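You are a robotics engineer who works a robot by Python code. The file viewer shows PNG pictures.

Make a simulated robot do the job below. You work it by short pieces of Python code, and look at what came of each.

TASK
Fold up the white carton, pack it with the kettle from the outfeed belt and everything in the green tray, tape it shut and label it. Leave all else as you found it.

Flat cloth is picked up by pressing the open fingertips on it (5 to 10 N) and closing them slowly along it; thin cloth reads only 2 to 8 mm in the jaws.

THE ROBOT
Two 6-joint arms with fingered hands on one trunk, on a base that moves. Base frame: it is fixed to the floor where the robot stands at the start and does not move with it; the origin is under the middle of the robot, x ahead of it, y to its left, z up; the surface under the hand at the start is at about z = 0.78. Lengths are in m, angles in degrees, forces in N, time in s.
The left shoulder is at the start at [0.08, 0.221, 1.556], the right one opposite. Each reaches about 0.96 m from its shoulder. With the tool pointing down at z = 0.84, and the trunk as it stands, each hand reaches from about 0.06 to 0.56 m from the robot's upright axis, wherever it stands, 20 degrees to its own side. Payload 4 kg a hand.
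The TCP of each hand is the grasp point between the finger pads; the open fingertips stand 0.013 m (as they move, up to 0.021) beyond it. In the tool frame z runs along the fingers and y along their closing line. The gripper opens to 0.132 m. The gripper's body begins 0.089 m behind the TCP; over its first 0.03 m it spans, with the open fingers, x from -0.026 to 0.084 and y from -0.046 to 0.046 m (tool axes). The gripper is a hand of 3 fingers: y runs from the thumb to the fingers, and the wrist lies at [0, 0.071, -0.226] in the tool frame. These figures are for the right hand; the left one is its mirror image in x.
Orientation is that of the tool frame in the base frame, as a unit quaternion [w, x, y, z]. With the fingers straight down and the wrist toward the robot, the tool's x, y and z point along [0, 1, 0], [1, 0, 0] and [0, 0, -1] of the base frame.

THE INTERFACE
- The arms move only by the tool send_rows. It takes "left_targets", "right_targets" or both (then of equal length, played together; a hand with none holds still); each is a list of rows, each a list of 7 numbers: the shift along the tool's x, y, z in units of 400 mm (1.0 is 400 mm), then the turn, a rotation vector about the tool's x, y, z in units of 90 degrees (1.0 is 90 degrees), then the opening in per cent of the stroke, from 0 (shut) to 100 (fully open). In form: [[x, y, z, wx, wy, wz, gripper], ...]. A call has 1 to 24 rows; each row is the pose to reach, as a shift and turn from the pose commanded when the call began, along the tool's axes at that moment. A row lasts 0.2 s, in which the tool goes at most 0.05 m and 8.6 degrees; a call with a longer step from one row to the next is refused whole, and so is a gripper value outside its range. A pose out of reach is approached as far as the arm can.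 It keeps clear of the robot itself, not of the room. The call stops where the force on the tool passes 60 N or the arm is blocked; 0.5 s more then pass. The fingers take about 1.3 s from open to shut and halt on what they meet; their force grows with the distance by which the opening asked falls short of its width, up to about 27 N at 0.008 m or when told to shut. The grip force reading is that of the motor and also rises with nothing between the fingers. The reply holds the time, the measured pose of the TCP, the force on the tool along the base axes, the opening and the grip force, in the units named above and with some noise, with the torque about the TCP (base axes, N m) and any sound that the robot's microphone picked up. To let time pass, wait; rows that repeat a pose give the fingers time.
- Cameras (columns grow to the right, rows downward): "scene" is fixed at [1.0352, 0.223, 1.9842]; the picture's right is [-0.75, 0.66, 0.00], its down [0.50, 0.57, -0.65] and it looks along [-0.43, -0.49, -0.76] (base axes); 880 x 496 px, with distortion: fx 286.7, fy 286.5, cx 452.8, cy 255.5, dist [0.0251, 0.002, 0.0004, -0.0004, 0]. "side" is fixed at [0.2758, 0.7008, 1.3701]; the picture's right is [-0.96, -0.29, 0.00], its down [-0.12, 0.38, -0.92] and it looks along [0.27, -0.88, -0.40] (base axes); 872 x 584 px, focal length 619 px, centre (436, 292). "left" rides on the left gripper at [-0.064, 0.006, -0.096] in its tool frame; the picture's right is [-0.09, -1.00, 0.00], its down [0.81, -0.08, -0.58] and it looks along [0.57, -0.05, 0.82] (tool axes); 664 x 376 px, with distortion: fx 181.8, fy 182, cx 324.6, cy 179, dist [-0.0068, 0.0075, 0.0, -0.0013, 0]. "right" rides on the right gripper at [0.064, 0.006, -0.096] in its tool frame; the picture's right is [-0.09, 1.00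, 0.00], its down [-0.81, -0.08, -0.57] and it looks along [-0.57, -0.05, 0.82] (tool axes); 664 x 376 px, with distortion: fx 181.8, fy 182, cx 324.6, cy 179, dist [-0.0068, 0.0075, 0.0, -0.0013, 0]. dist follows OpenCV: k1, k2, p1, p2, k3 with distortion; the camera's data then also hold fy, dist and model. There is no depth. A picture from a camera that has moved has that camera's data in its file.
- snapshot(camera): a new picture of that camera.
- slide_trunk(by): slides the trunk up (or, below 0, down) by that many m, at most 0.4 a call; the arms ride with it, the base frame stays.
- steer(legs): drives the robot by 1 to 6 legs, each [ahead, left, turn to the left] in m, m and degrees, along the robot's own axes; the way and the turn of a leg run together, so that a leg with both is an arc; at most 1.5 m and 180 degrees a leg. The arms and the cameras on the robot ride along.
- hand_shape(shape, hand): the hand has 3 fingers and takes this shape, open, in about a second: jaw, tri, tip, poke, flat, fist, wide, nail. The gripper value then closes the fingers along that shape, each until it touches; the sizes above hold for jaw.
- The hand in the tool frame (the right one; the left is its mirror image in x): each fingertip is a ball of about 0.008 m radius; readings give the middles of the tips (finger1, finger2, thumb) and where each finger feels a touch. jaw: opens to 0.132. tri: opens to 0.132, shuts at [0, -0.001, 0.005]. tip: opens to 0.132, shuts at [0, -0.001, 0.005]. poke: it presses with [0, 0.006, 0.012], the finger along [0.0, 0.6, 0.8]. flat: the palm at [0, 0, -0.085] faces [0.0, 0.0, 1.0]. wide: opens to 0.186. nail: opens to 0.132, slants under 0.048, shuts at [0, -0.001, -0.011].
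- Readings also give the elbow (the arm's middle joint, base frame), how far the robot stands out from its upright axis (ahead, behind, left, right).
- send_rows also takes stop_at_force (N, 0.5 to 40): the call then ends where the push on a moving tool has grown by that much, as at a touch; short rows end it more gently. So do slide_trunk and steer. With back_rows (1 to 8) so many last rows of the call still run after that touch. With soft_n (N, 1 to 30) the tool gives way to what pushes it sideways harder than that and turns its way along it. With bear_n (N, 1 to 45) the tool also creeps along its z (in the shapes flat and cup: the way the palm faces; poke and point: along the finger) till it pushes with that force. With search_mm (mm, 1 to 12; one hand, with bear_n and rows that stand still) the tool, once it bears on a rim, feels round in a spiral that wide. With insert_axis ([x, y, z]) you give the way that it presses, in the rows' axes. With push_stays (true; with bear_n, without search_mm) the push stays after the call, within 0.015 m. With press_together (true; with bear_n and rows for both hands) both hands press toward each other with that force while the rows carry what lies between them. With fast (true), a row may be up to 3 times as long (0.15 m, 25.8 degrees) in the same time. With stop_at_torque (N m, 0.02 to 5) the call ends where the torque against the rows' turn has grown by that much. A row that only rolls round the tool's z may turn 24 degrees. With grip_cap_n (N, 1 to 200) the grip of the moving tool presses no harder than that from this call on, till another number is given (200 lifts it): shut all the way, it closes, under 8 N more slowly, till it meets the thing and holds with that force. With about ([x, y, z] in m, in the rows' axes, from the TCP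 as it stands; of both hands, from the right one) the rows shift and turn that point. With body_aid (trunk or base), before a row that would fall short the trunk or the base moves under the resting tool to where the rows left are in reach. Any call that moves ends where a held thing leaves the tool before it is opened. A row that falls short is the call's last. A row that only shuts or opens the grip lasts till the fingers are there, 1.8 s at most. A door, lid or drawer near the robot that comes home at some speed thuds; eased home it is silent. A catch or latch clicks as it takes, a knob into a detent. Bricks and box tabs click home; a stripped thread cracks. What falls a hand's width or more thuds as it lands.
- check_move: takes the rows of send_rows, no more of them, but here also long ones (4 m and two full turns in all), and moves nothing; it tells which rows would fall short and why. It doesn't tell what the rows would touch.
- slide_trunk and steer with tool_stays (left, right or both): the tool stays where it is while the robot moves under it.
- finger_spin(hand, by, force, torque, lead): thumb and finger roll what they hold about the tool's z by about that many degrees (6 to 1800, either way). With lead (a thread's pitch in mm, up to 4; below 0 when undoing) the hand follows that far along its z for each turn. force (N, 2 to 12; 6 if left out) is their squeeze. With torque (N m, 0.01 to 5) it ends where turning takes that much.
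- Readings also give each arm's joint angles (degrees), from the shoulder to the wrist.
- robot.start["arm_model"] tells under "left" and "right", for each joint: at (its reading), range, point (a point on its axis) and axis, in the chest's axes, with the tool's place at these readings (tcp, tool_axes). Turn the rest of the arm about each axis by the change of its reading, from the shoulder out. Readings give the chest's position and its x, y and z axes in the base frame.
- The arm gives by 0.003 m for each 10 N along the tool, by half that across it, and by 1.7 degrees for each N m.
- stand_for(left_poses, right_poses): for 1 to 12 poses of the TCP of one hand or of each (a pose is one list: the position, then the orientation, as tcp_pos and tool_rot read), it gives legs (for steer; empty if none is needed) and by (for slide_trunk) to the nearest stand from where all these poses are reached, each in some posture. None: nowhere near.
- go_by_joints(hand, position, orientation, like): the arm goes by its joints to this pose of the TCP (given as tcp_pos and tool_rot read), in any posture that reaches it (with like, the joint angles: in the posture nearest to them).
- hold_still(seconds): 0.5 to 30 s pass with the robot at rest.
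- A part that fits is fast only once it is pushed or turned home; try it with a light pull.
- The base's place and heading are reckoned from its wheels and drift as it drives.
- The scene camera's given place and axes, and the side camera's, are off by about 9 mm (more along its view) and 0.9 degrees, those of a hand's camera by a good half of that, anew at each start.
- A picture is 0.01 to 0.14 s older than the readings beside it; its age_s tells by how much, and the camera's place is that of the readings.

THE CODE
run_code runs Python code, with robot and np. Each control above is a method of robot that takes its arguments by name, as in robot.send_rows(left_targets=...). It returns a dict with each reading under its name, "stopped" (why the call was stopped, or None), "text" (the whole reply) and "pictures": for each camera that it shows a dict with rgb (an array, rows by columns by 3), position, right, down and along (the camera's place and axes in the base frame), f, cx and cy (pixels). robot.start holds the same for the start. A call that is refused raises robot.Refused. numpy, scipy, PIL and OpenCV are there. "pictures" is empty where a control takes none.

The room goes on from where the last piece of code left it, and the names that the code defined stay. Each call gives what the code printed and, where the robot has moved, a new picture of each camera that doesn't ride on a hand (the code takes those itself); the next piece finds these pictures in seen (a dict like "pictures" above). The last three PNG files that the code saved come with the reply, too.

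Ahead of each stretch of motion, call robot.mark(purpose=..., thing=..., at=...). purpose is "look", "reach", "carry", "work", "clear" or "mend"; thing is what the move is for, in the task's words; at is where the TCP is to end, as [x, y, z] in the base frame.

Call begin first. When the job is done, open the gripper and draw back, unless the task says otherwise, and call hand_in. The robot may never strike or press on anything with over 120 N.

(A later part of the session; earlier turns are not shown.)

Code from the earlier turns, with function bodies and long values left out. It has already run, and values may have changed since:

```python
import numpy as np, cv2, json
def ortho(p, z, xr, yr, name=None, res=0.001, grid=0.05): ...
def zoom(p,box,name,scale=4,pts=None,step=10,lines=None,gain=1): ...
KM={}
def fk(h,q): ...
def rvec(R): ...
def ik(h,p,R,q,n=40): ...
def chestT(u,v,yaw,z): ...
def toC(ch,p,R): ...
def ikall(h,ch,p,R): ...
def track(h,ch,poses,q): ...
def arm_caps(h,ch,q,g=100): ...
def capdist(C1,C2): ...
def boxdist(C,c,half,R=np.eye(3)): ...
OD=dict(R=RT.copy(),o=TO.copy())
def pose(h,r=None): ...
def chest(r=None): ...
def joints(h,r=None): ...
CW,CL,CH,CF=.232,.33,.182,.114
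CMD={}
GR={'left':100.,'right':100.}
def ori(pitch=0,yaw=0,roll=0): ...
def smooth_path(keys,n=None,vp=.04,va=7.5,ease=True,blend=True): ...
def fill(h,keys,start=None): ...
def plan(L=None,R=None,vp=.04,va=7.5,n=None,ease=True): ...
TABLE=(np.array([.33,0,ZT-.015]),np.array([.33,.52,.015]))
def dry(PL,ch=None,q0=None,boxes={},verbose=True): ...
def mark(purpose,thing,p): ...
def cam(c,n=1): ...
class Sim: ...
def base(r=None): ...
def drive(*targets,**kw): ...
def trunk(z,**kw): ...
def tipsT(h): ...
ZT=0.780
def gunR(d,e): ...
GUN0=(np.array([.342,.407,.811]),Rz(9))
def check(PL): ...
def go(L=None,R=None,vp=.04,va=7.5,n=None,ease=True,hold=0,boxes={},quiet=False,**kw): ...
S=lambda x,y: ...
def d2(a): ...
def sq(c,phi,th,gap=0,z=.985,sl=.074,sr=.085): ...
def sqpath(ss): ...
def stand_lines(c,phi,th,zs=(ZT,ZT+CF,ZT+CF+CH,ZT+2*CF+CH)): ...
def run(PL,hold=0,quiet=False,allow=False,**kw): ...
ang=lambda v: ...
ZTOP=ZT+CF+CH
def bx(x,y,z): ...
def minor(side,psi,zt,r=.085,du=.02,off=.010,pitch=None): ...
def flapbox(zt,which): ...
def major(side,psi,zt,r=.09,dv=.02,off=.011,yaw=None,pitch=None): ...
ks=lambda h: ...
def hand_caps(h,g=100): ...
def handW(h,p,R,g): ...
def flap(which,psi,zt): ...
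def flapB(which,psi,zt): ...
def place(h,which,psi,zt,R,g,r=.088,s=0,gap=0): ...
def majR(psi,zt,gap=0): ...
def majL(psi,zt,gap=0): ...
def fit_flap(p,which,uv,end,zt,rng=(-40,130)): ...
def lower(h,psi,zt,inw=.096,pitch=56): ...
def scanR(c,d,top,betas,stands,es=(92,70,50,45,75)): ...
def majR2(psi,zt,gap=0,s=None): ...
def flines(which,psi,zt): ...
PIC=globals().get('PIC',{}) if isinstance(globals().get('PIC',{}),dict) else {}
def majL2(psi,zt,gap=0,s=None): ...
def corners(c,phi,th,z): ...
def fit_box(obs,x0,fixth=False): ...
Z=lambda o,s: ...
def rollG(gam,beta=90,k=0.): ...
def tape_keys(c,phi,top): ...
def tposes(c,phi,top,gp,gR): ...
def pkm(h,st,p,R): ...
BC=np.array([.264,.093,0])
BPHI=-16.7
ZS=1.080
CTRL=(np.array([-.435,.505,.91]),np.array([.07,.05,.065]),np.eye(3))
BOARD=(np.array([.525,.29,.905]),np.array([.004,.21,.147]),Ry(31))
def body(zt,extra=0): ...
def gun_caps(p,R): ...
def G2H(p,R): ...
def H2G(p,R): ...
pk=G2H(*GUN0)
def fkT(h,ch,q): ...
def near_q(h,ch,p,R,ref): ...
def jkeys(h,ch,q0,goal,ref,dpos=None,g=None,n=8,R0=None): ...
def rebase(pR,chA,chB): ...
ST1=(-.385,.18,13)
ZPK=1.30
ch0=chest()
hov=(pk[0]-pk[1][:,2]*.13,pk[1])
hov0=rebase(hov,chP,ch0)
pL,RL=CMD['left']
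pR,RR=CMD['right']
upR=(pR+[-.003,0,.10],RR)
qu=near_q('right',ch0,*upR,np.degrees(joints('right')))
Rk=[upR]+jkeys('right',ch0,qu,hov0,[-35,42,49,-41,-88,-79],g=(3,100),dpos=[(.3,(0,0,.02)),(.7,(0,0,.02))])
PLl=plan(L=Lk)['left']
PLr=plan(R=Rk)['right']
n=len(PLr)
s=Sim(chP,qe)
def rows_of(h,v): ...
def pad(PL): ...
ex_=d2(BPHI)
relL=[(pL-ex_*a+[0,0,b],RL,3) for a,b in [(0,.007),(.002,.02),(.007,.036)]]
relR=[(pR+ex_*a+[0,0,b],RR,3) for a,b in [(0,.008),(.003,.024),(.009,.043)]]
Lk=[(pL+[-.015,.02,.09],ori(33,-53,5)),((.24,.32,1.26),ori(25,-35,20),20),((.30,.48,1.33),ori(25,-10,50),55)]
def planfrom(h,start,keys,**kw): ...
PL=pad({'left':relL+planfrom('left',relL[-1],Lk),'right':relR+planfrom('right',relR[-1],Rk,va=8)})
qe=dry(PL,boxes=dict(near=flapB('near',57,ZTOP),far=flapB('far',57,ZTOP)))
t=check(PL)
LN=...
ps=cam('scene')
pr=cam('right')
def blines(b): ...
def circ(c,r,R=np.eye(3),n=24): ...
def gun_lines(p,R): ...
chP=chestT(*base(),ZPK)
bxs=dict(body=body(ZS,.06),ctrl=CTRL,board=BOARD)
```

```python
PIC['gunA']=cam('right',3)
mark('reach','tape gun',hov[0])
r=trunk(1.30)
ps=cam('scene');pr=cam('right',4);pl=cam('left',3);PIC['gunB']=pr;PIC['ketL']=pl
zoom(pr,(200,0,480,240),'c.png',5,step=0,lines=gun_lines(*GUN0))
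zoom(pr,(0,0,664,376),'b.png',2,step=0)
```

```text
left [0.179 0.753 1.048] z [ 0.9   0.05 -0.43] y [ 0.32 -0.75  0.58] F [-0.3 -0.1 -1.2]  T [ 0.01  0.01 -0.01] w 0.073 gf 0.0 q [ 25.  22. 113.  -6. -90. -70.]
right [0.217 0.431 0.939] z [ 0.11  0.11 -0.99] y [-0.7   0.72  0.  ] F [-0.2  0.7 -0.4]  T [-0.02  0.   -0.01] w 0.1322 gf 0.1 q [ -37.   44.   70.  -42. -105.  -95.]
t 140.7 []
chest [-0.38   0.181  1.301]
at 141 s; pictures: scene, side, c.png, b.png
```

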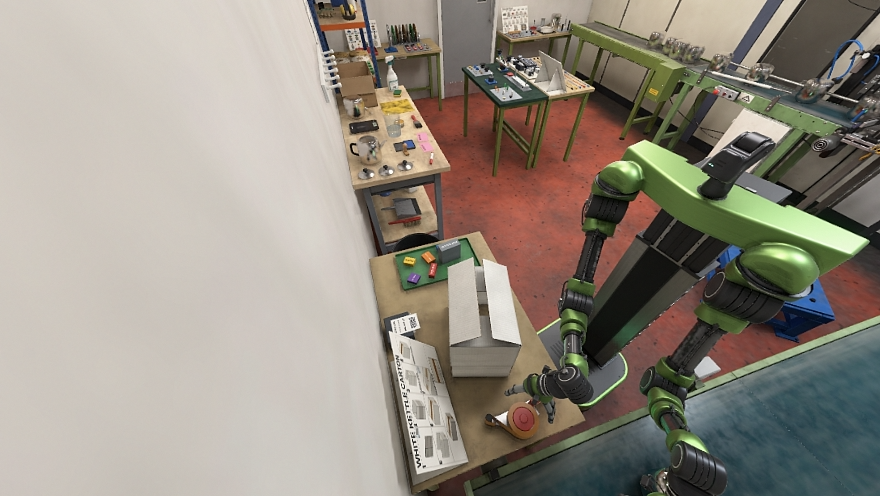

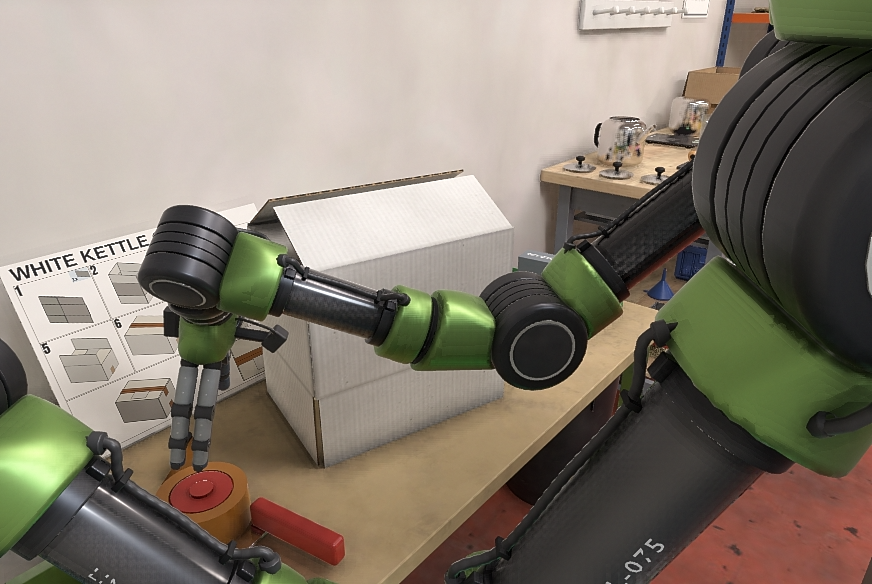

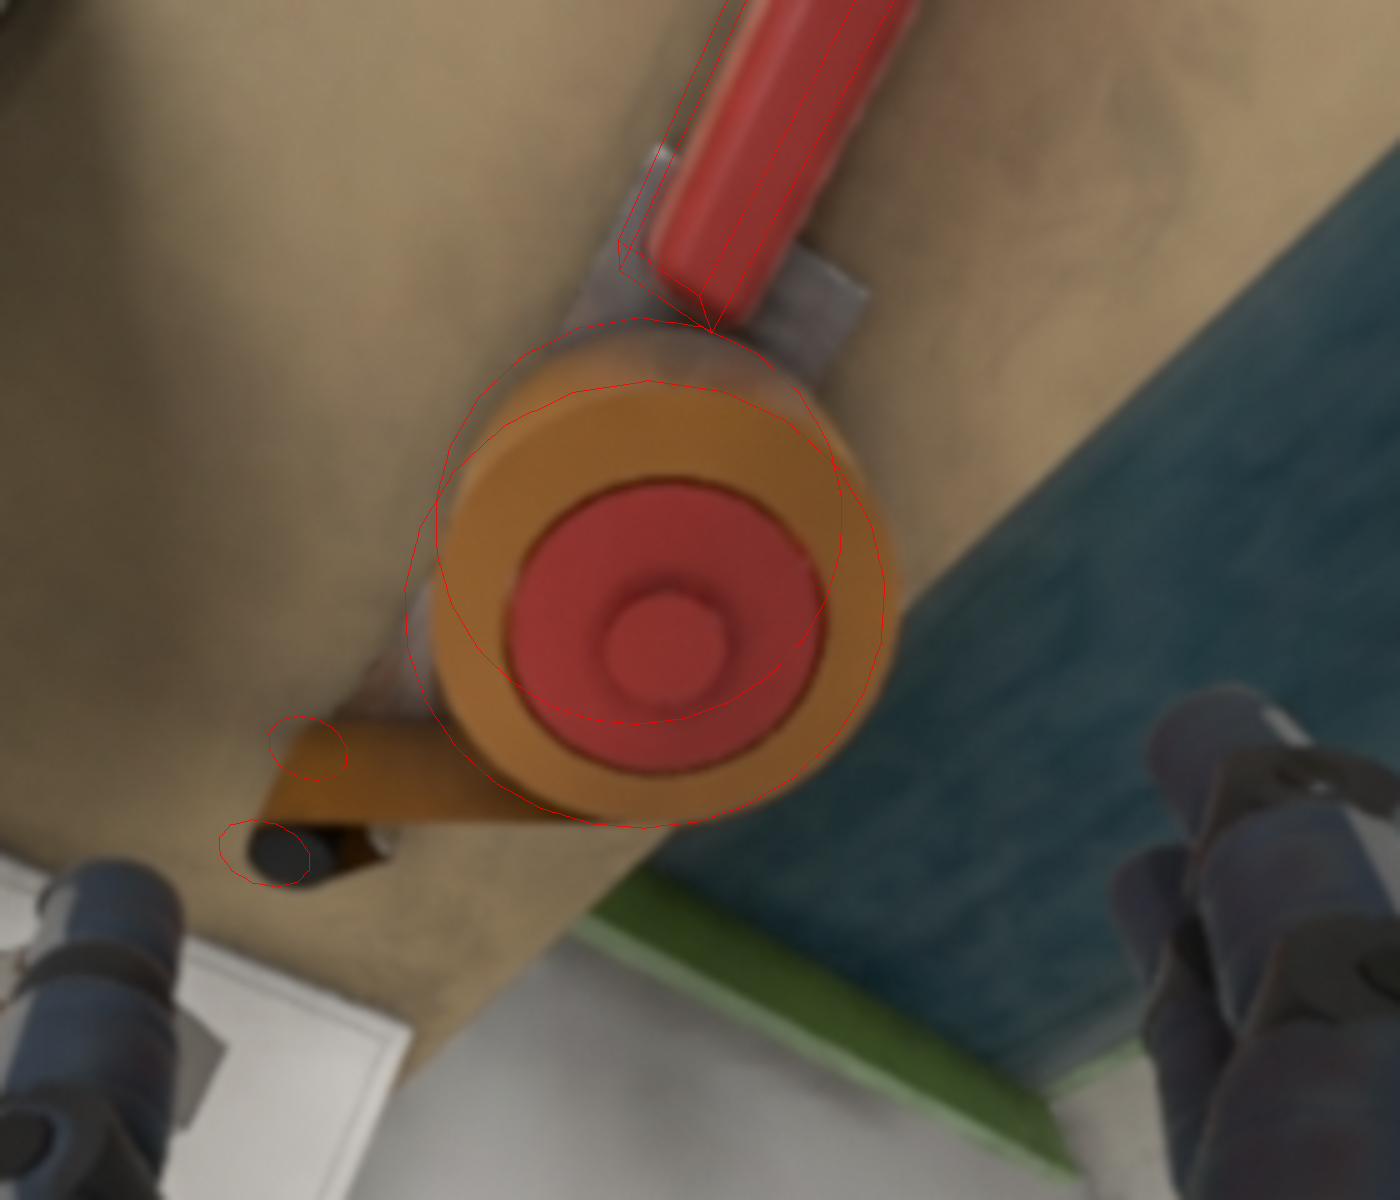

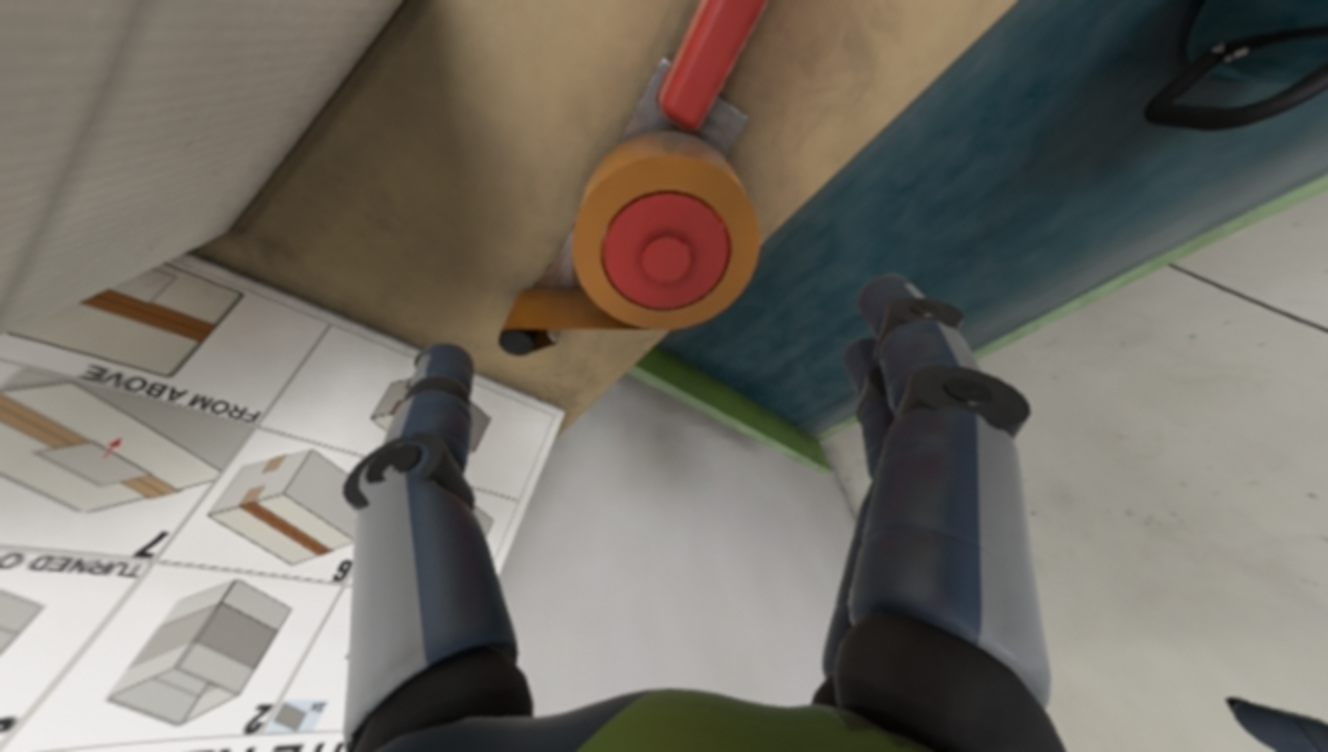

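```python
ps=cam('scene',4);pd=cam('side',4)
TB=[((0,.52,ZT),(.66,.52,ZT)),((0,.52,ZT),(0,-.52,ZT))];TB=[(np.array(a),np.array(b)) for a,b in TB]
tp=tipsT('right')
zoom(ps,(470,350,610,450),'a.png',9,step=0,pts=tp,lines=TB+gun_lines(*GUN0))
zoom(pd,(140,400,360,584),'b.png',5,step=0,pts=tp,lines=gun_lines(*GUN0))
ortho(pr,.836,(.10,.40),(.33,.56),'c.png',.0003,.02)
print(OD)
```

```text
{'R': array([[ 0.923,  0.384,  0.   ],
       [-0.384,  0.923, -0.   ],
       [-0.   ,  0.   ,  1.   ]]), 'o': array([ 0.334, -0.115,  0.   ])}
at 141 s; pictures: a.png, b.png, c.png
```

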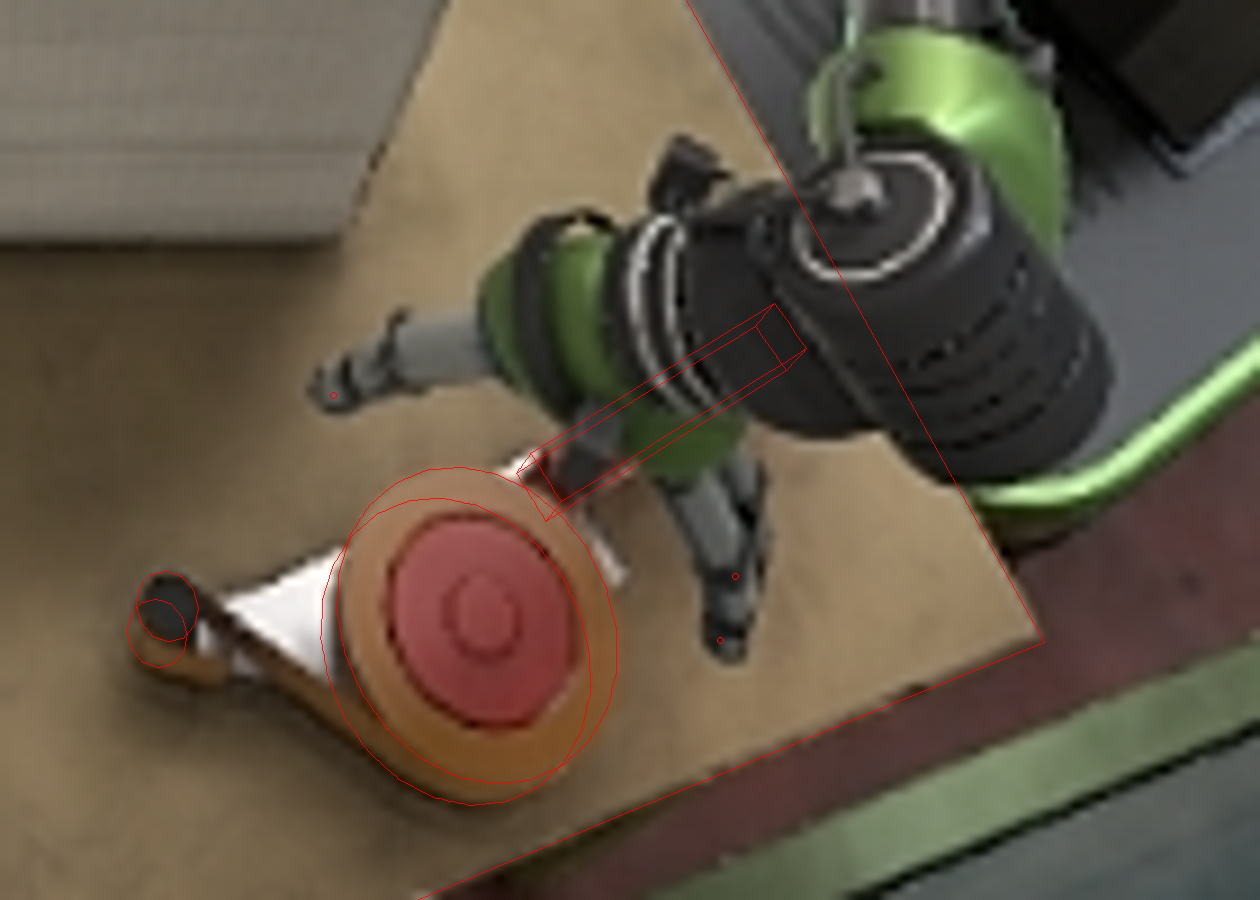

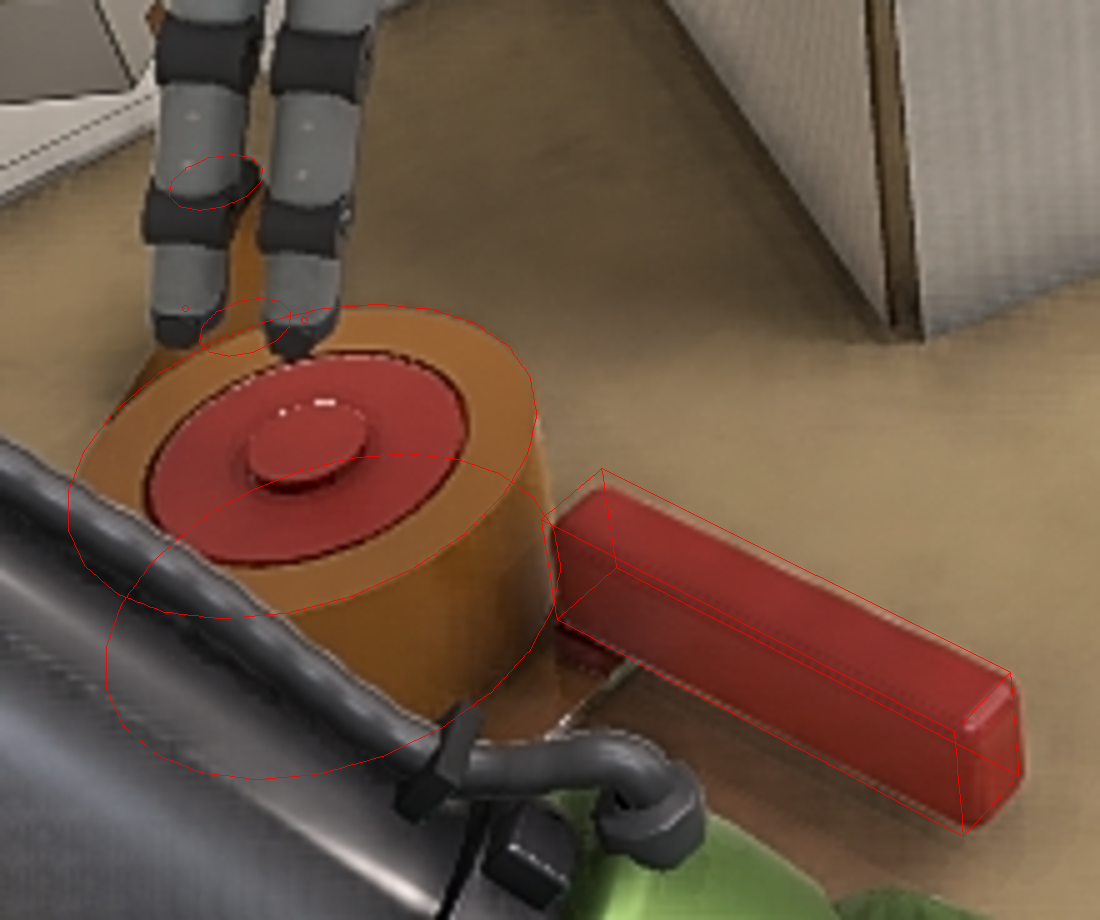

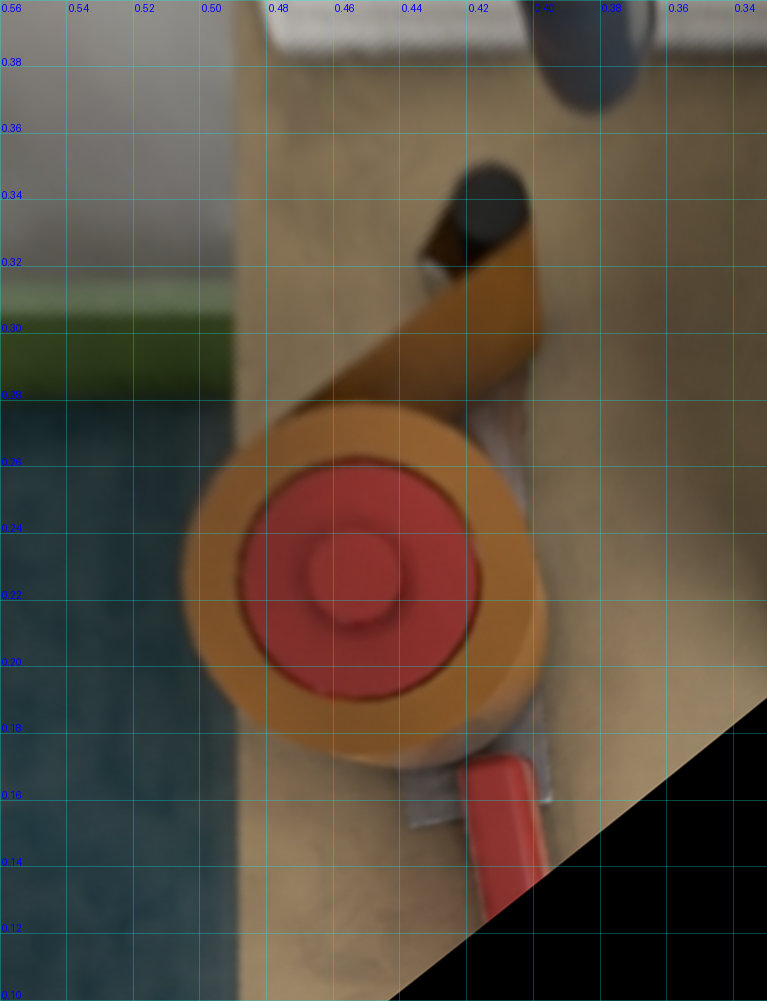

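```python
gp,gR=rollG(125,84,.007)
GUNn=(GUN0[0]+[-.001,.002,0],GUN0[1]);pk=G2H(*GUNn)
mark('reach','tape gun',pk[0])
r=go(R=[(pk[0]-pk[1][:,2]*.05,pk[1]),pk],vp=.035,boxes=bxs)
pr=cam('right',2);zoom(pr,(0,0,664,376),'b.png',2,step=0,lines=gun_lines(*GUNn))
```

```text
right n 6 err 0.0000 margin [ 70.  73.  35. 122.  12.  78.] min|j6| 88 step 7 end [-37.  51.  37. -40. -88. -80.]
  arms 0.151@0 {'table_r': (0.024, 5), 'body_r': (0.086, 0), 'ctrl_r': (0.318, 0), 'board_r': (0.16, 5)}
left [0.179 0.752 1.046] z [ 0.9   0.05 -0.43] y [ 0.32 -0.75  0.58] F [0.4 0.6 0.3]  T [-0.01 -0.03  0.01] w 0.073 gf 0.1 q [ 25.  22. 113.  -6. -90. -70.]
right [0.228 0.452 0.816] z [ 0.07  0.07 -1.  ] y [-0.7   0.72  0.  ] F [-0.1 -0.4 -0.2]  T [ 0.01  0.05 -0.02] w 0.1322 gf 0.0 q [-37.  50.  38. -40. -89. -80.]
t 142.3 []
at 142 s; pictures: scene, side, b.png
```

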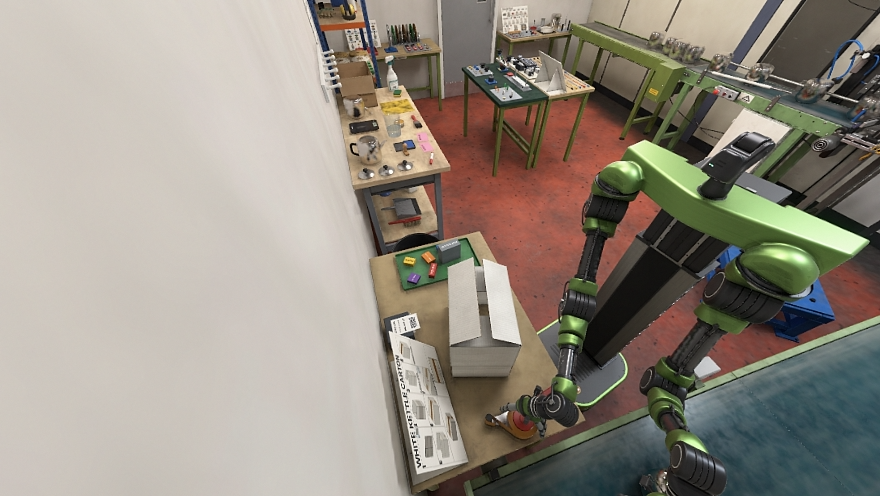

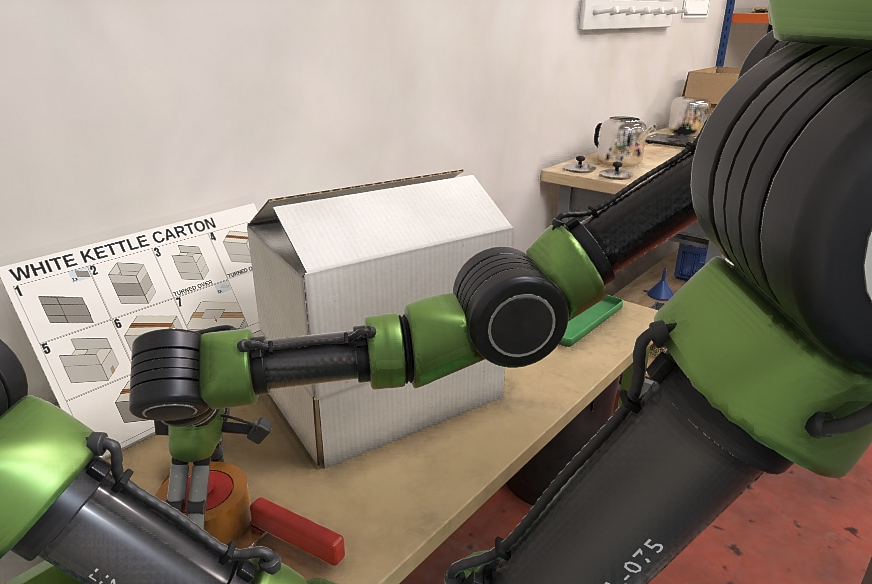

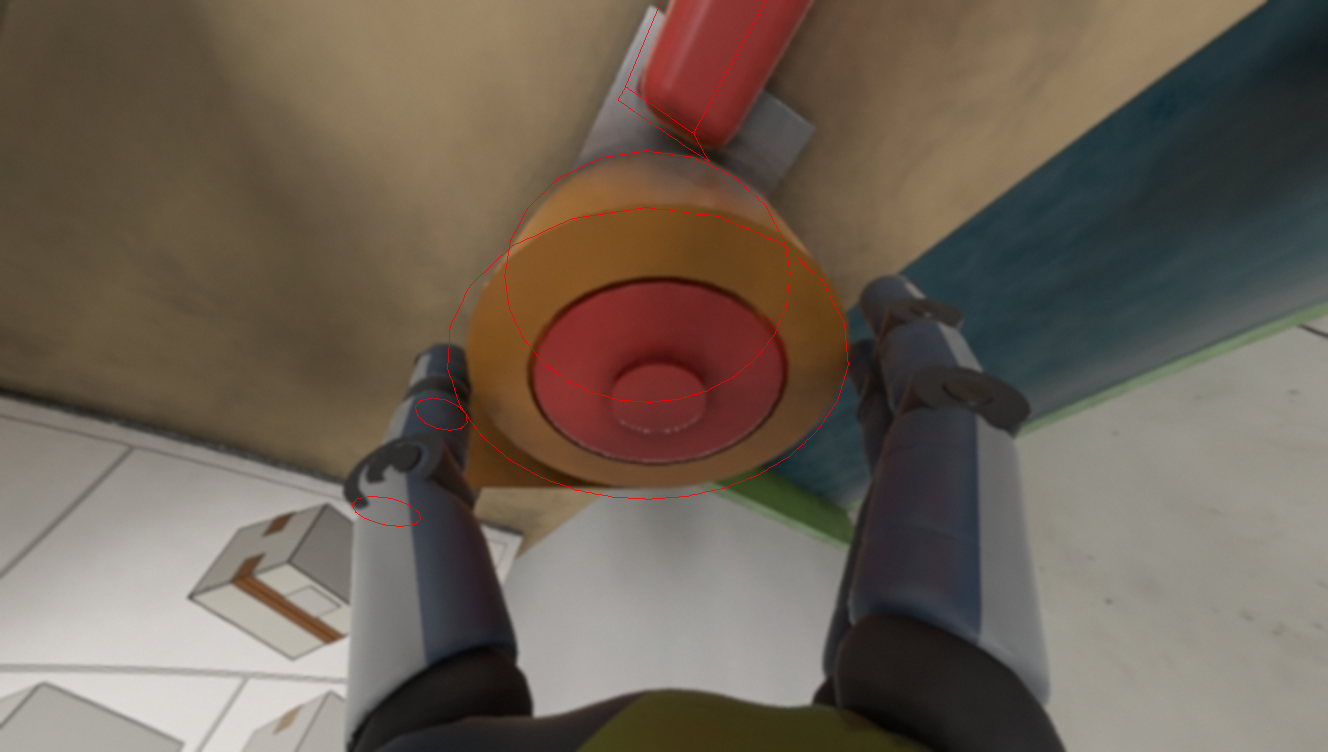

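```python
p,R=CMD['right']
r=run({'right':[(p,R,85),(p,R,60),(p,R,60)]})
print(r['right_fingertips'])
pr=cam('right',3);PIC['grip0']=pr;zoom(pr,(0,0,664,376),'b.png',2,step=0,lines=gun_lines(*GUNn))
```

```text
left [0.179 0.752 1.046] z [ 0.9   0.05 -0.43] y [ 0.32 -0.75  0.58] F [0.2 0.3 0.1] Fm [ 0.    0.02 -0.11] T [0.05 0.01 0.02] w 0.073 gf 0.0 q [ 25.  22. 113.  -6. -90. -70.]
right [0.229 0.452 0.816] z [ 0.07  0.07 -1.  ] y [-0.7   0.72  0.  ] F [-0.4 -0.4  0.5] Fm [ 0.34 -0.18 -0.04] T [0.01 0.02 0.01] w 0.1048 gf 26.5 q [-37.  50.  38. -40. -88. -80.]
t 144.6 ['right_touch: [[0.011, 0.0559, 0.0055], [-0.0107, 0.0535, 0.0066], [-0.0008, -0.0508, 0.0049]]']
[[0.0116, 0.0599, 0.006], [-0.012, 0.0592, 0.0053], [-0.0004, -0.0557, 0.0048]]
at 145 s; pictures: scene, side, b.png
```

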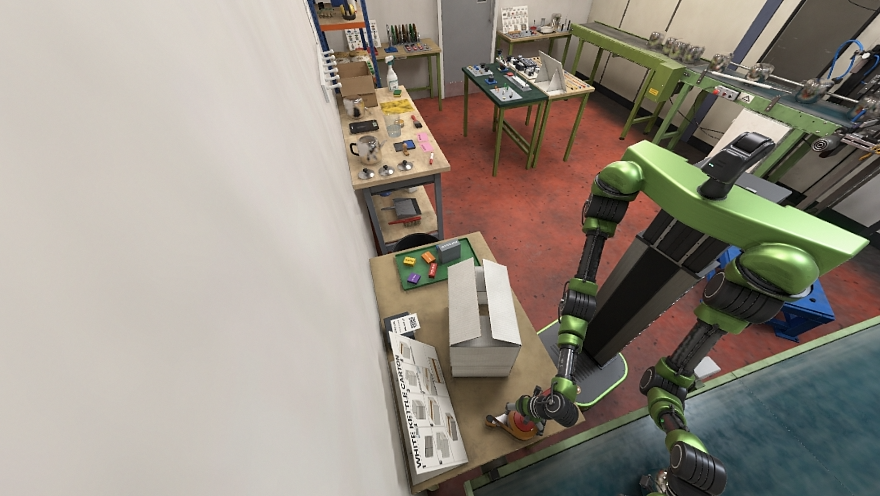

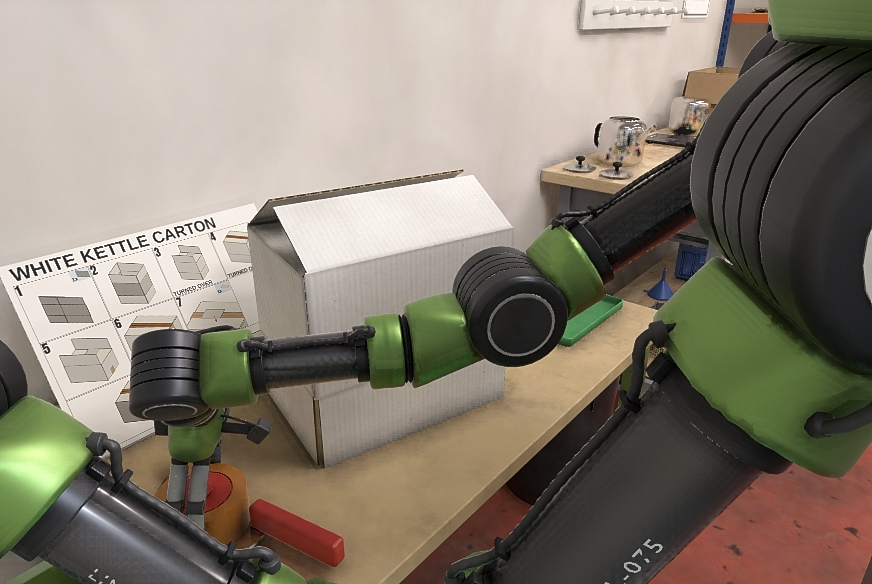

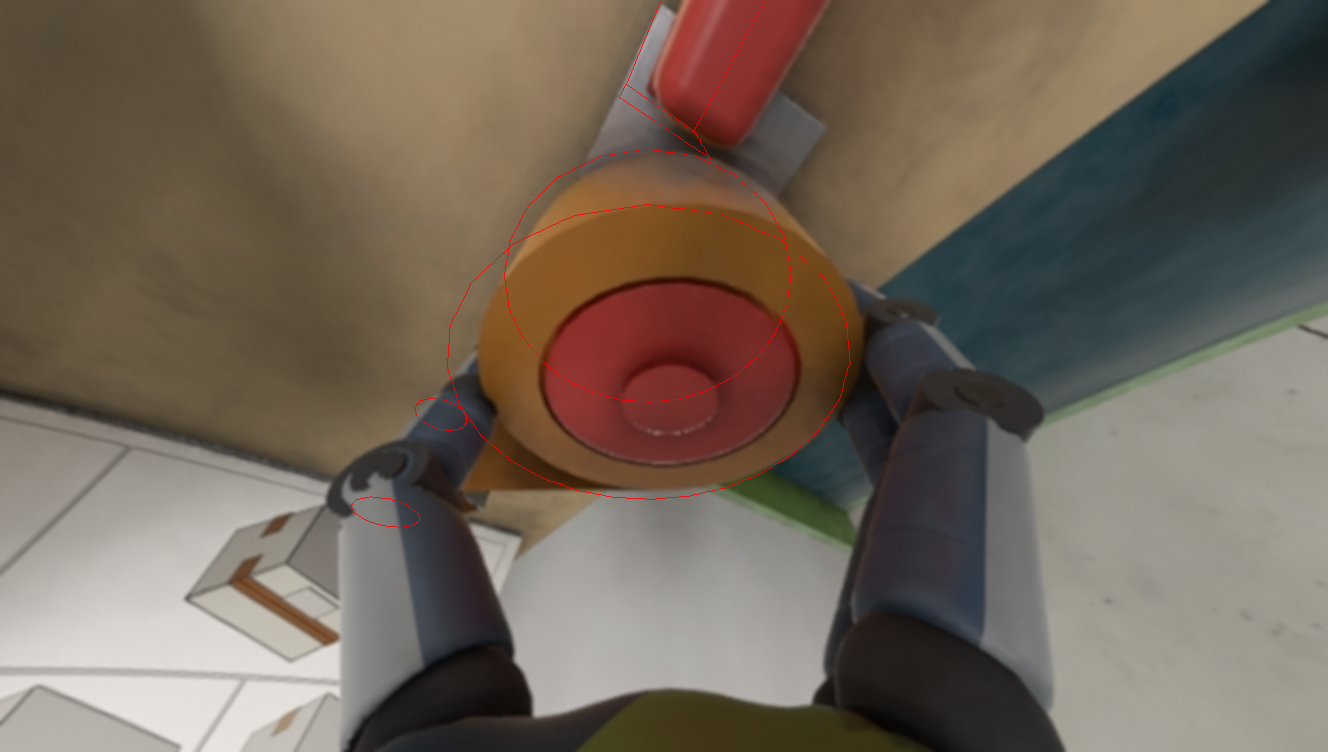

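```python
PUT=(pose('right')[0].copy(),pose('right')[1].copy())
mark('carry','tape gun',PUT[0]+[0,0,.26])
r=trunk(1.56)
ps=cam('scene',3);pd=cam('side',3);pr=cam('right',3);pl=cam('left',3)
G=H2G(*pose('right'))
zoom(pr,(0,0,664,376),'b.png',2,step=0,lines=gun_lines(*G))
zoom(pl,(0,0,664,376),'c.png',2,step=0,lines=gun_lines(*G))
```

```text
left [0.18  0.753 1.305] z [ 0.9   0.05 -0.43] y [ 0.32 -0.75  0.58] F [-0.1 -0.1 -1. ]  T [-0.02 -0.02 -0.01] w 0.073 gf 0.1 q [ 25.  22. 114.  -6. -90. -70.]
right [0.229 0.453 1.076] z [ 0.07  0.07 -1.  ] y [-0.7   0.72  0.  ] F [ 0.  -0.6 -4.5]  T [ 0.04 -0.07 -0.01] w 0.1048 gf 27.0 q [-38.  50.  40. -40. -89. -81.]
t 148.5 ['right_touch: [[0.0092, 0.0549, 0.0063], [-0.0121, 0.0544, 0.0063], [-0.0008, -0.0508, 0.0037]]']
chest [-0.377  0.183  1.557]
at 148 s; pictures: scene, side, b.png, c.png
```

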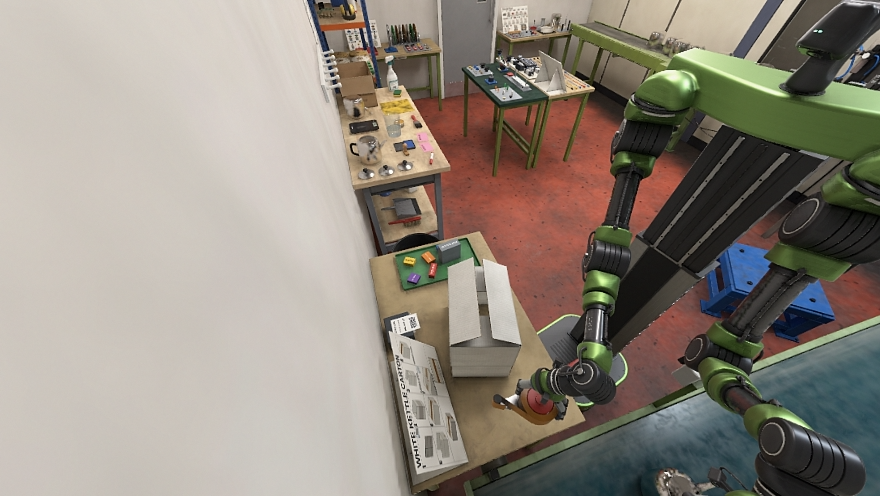

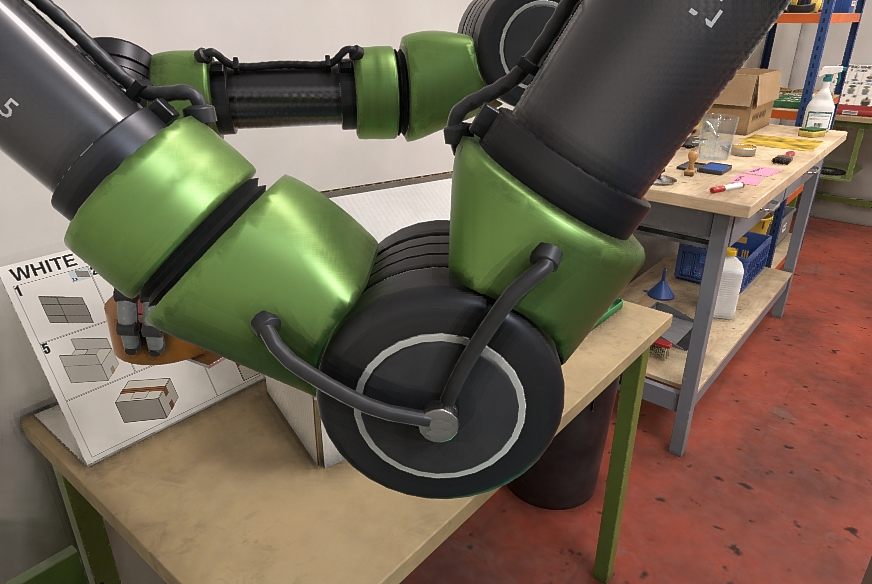

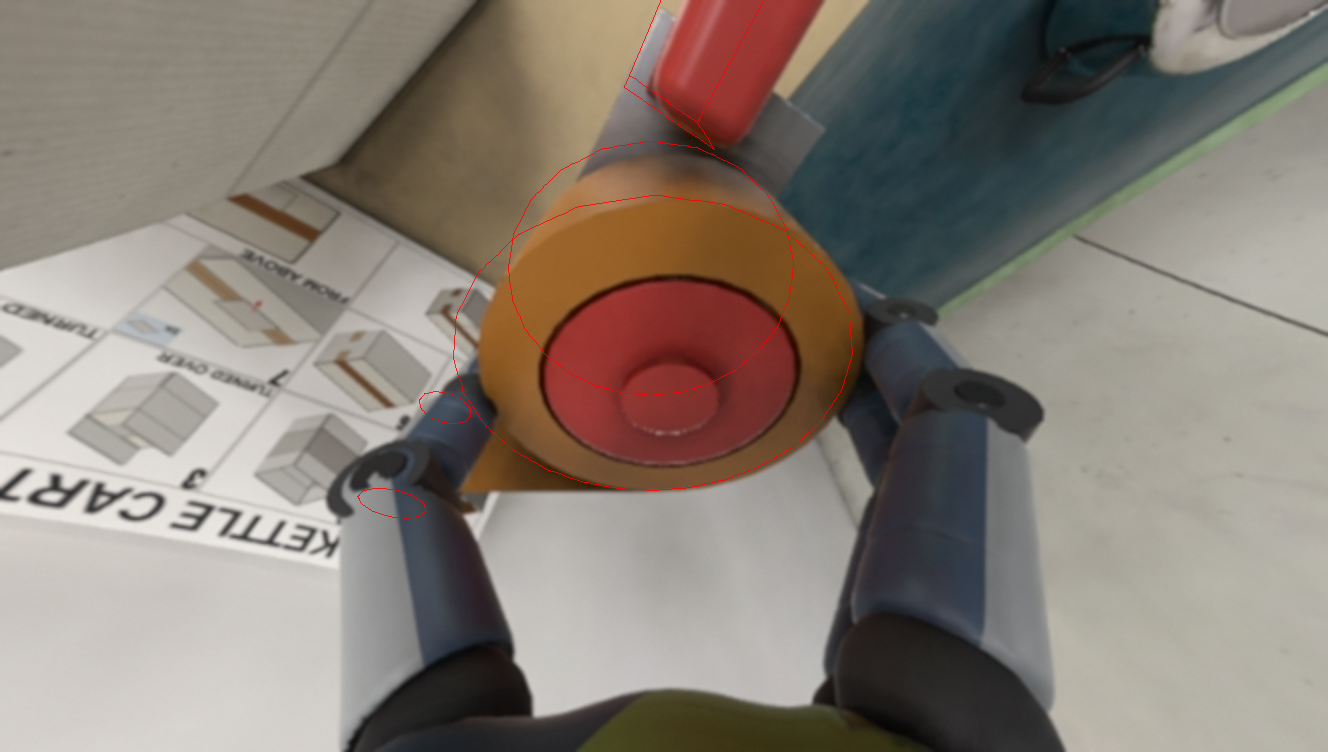

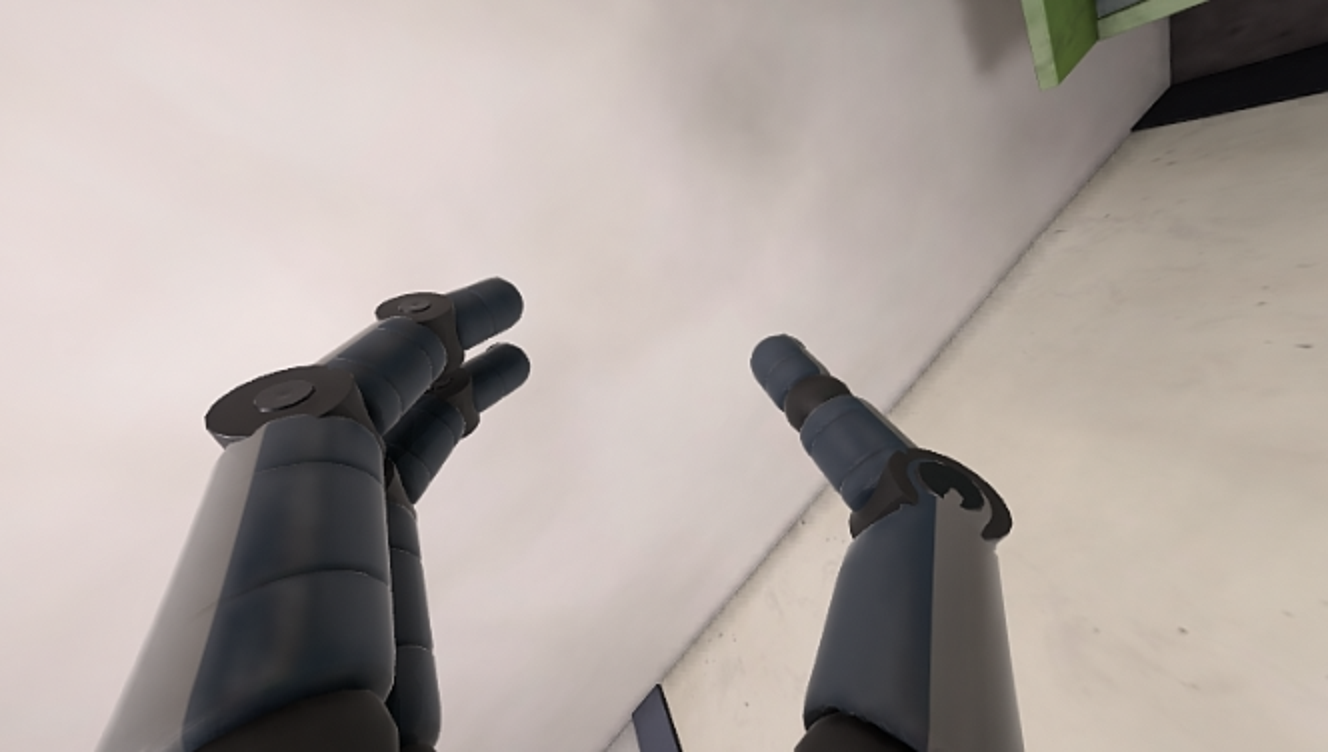

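```python
gp,gR=rollG(125,84,.0055);gp=gp-gR[:,1]*.0025
def sweep(PL,ch=None,q0=None,boxes={},gunh='right',verbose=True):
    ch=ch or chest();q0=q0 or {h:joints(h) for h in KM};n=len(next(iter(PL.values())))
    Q={h:track(h,ch,[(p,R) for p,R,g in PL[h]],q0[h])[0] if h in PL else np.tile(q0[h],(n,1)) for h in KM};D={}
    for i in range(n):
        G=gun_caps(*H2G(*PL[gunh][i][:2]));Cl=arm_caps('left',ch,Q['left'][i],PL['left'][i][2] if 'left' in PL else GR['left']);Cr=arm_caps('right',ch,Q['right'][i],80)
        D.setdefault('gun-left',[]).append(capdist(G,Cl));D.setdefault('gun-own',[]).append(capdist(G,Cr[-5:]))
        for k,b in dict(table=TABLE,**boxes).items(): D.setdefault('gun-'+k,[]).append(boxdist(G,*b))
    if verbose: print('  ',{k:(round(min(v),3),int(np.argmin(v))) for k,v in D.items()})
    return D
def straddle(y,ztip,yaw=-55,pitch=50,g=66,h='left',xo=0):
    w=.0085+.066*g/100;best=None
    for rl in np.arange(75,106,.5):
        R=ori(pitch,BPHI+yaw,rl);F=[R@np.array([x,w,.005]) for x in(.012,-.012)];f=min(F,key=lambda a:a[2]);t=R@np.array([0,-w-.001,.004])
        if best is None or abs(f[2]-t[2])<best[0]: best=(abs(f[2]-t[2]),R,f,t)
    _,R,f,t=best;return bx(xo,y,ztip)-(f+t)/2,R,g
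def GP(y,z,e,x=0):
    "hand pose for roller centre at carton (x,y), height z, elevation e"
    return G2H(bx(x,y,z),gunR(d2(BPHI+90),e))
ch=chest();RR_=.0122
pre=GP(-CL/2-RR_-.03,ZS-.05,97);preU=GP(-CL/2-RR_-.05,ZS+.10,97)
p0,R0=CMD['right'];up=(p0+[0,0,.08],R0);qu=near_q('right',ch,*up,np.degrees(joints('right')))
Rk=jkeys('right',ch,joints('right'),preU,[45,-24,119,54,-54,11],dpos=[(.12,(0,0,.07)),(.3,(0,0,.12)),(.6,(0,0,.08))],n=10)+[pre]
for k in Rk: G=H2G(*k[:2]);print(k[0].round(3),'a',G[1][:,0].round(2),'k',G[1][:,2].round(2))
hovL=straddle(.075,ZS+.085)
Lk=[((.20,.55,1.33),ori(30,-20,65),60),((.24,.33,1.27),ori(42,-50,80),66),hovL]
PLr=plan(R=Rk,va=7)['right'];PLl=plan(L=Lk)['left'];print(len(PLr),len(PLl))
st=(CMD['left'][0],CMD['left'][1],GR['left'])
PL={'right':PLr,'left':[st]*(len(PLr)-len(PLl))+PLl}
bxs=dict(body=body(ZS),near=flapB('near',57,ZTOP),far=flapB('far',59,ZTOP),board=BOARD)
qe=dry(PL,boxes=bxs);D=sweep(PL,boxes=bxs);print(check(PL))
```

```text
[0.278 0.404 1.119] a [ 0.99 -0.13  0.01] k [-0.04 -0.24  0.97]
[0.322 0.346 1.148] a [ 0.91 -0.41 -0.04] k [-0.15 -0.44  0.89]
[0.356 0.277 1.182] a [ 0.76 -0.64 -0.15] k [-0.32 -0.56  0.76]
[0.376 0.199 1.184] a [ 0.55 -0.78 -0.3 ] k [-0.52 -0.6   0.61]
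[0.38  0.117 1.194] a [ 0.33 -0.82 -0.47] k [-0.7  -0.55  0.46]
[0.366 0.034 1.21 ] a [ 0.13 -0.75 -0.65] k [-0.85 -0.42  0.31]
[ 0.335 -0.042  1.222] a [-0.   -0.59 -0.81] k [-0.95 -0.25  0.19]
[ 0.289 -0.107  1.238] a [-0.07 -0.37 -0.93] k [-0.99 -0.06  0.1 ]
[ 0.234 -0.157  1.255] a [-0.05 -0.12 -0.99] k [-0.99  0.12  0.03]
[ 0.174 -0.189  1.276] a [ 0.04  0.12 -0.99] k [-0.96  0.29 -0.  ]
[ 0.179 -0.17   1.126] a [ 0.04  0.12 -0.99] k [-0.96  0.29 -0.  ]
35 18
left n 35 err 0.0000 margin [ 79.  83.  21. 157.  23.  47.] min|j6| 63 step 6 end [ -28.   30.   83.    1.  -63. -125.]
right n 35 err 0.0001 margin [ 56.  45.  11. 103.  13.  92.] min|j6| 57 step 6 end [ 47. -21. 115.  61. -57.   2.]
  arms 0.165@0 {'table_r': (0.289, 0), 'table_l': (0.377, 34), 'body_r': (0.052, 34), 'body_l': (0.076, 34), 'near_r': (0.034, 6), 'near_l': (0.025, 34), 'far_r': (0.014, 8), 'far_l': (0.028, 34), 'board_r': (0.245, 13), 'board_l': (0.283, 34)}
   {'gun-left': (0.243, 0), 'gun-own': (0.145, 1), 'gun-table': (0.238, 34), 'gun-body': (0.007, 20), 'gun-near': (0.024, 8), 'gun-far': (-0.005, 23), 'gun-board': (0.183, 12)}
every row is in reach
left fingertips at the last pose, as now bent (base frame): [[0.614, -0.069, 1.164], [0.616, -0.088, 1.179], [0.704, -0.076, 1.166]]
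right fingertips at the last pose, as now bent (base frame): [[0.406, -0.382, 1.162], [0.398, -0.388, 1.14], [0.466, -0.305, 1.097]]
at 148 s; pictures: scene, side
```

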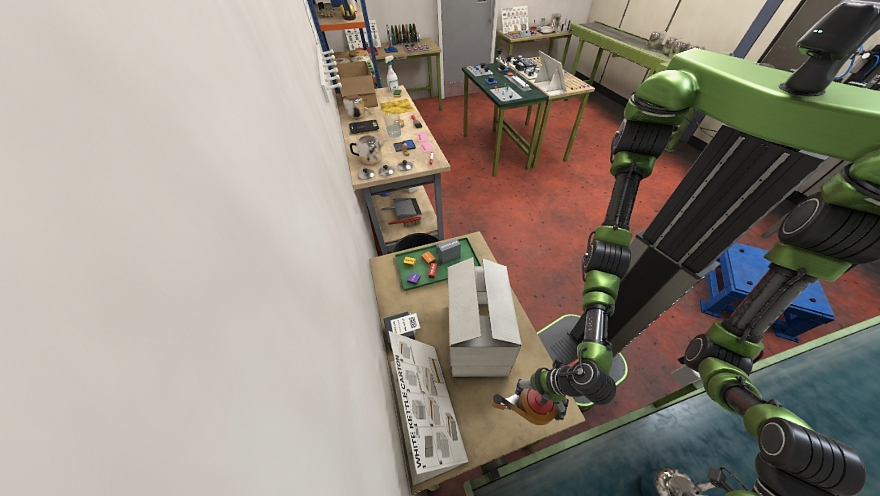

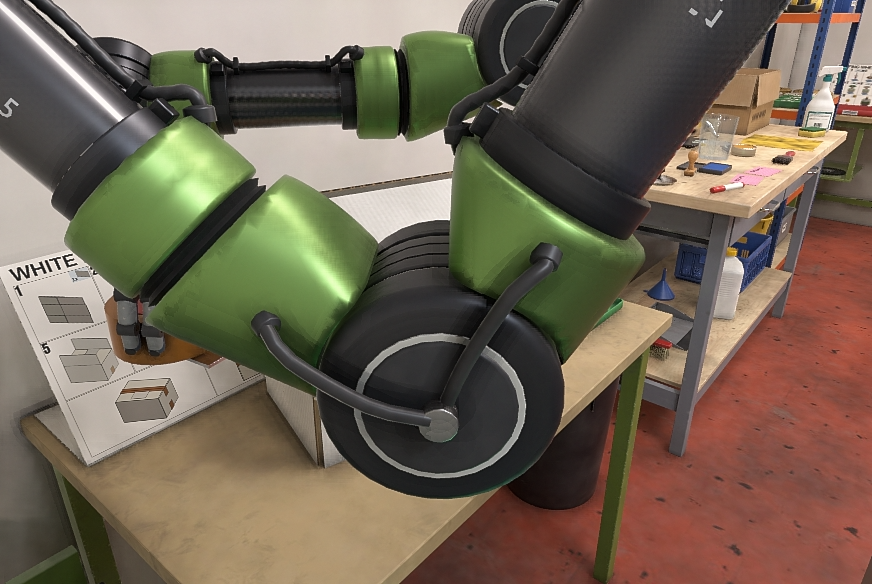

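```python
Rk=jkeys('right',ch,joints('right'),preU,[45,-24,119,54,-54,11],dpos=[(.1,(0,.01,.07)),(.3,(0,0,.165)),(.55,(0,0,.165)),(.75,(0,0,.11))],n=10)+[pre]
PLr=plan(R=Rk,va=7)['right'];print(len(PLr))
PL={'right':PLr,'left':[st]*(len(PLr)-len(PLl))+PLl}
qe=dry(PL,boxes=bxs);D=sweep(PL,boxes=bxs);t=check(PL);print(t)
if t.startswith('every row') and min(D['gun-far'][:-4]+D['gun-near'][:-4]+D['gun-body'][:-4])>.035:
    mark('carry','tape gun',pre[0]);r=run(PL)
    ps=cam('scene',3);pd=cam('side',3);pr=cam('right',3);pl=cam('left',3)
    G=H2G(*pose('right'));LN=stand_lines(BC,BPHI,90,(ZT,ZTOP))
    zoom(ps,(420,200,560,360),'a.png',6,step=0,lines=gun_lines(*G)+LN)
    zoom(pr,(0,0,664,376),'b.png',2,step=0,lines=gun_lines(*G)+LN)
    zoom(pl,(0,0,664,376),'c.png',2,step=0,lines=gun_lines(*G)+LN)
```

```text
35
left n 35 err 0.0000 margin [ 79.  83.  21. 157.  23.  47.] min|j6| 63 step 6 end [ -28.   30.   83.    1.  -63. -125.]
right n 35 err 0.0001 margin [ 56.  45.  11. 103.   7.  92.] min|j6| 57 step 6 end [ 47. -21. 115.  61. -57.   2.]
  arms 0.164@0 {'table_r': (0.29, 0), 'table_l': (0.377, 34), 'body_r': (0.052, 34), 'body_l': (0.076, 34), 'near_r': (0.051, 34), 'near_l': (0.025, 34), 'far_r': (0.042, 8), 'far_l': (0.028, 34), 'board_r': (0.277, 12), 'board_l': (0.283, 34)}
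   {'gun-left': (0.242, 0), 'gun-own': (0.145, 1), 'gun-table': (0.238, 34), 'gun-body': (0.03, 34), 'gun-near': (0.045, 8), 'gun-far': (0.03, 7), 'gun-board': (0.205, 6)}
every row is in reach
left fingertips at the last pose, as now bent (base frame): [[0.614, -0.069, 1.164], [0.616, -0.088, 1.179], [0.704, -0.076, 1.166]]
right fingertips at the last pose, as now bent (base frame): [[0.406, -0.382, 1.162], [0.398, -0.388, 1.14], [0.466, -0.305, 1.097]]
at 148 s; pictures: scene, side
```

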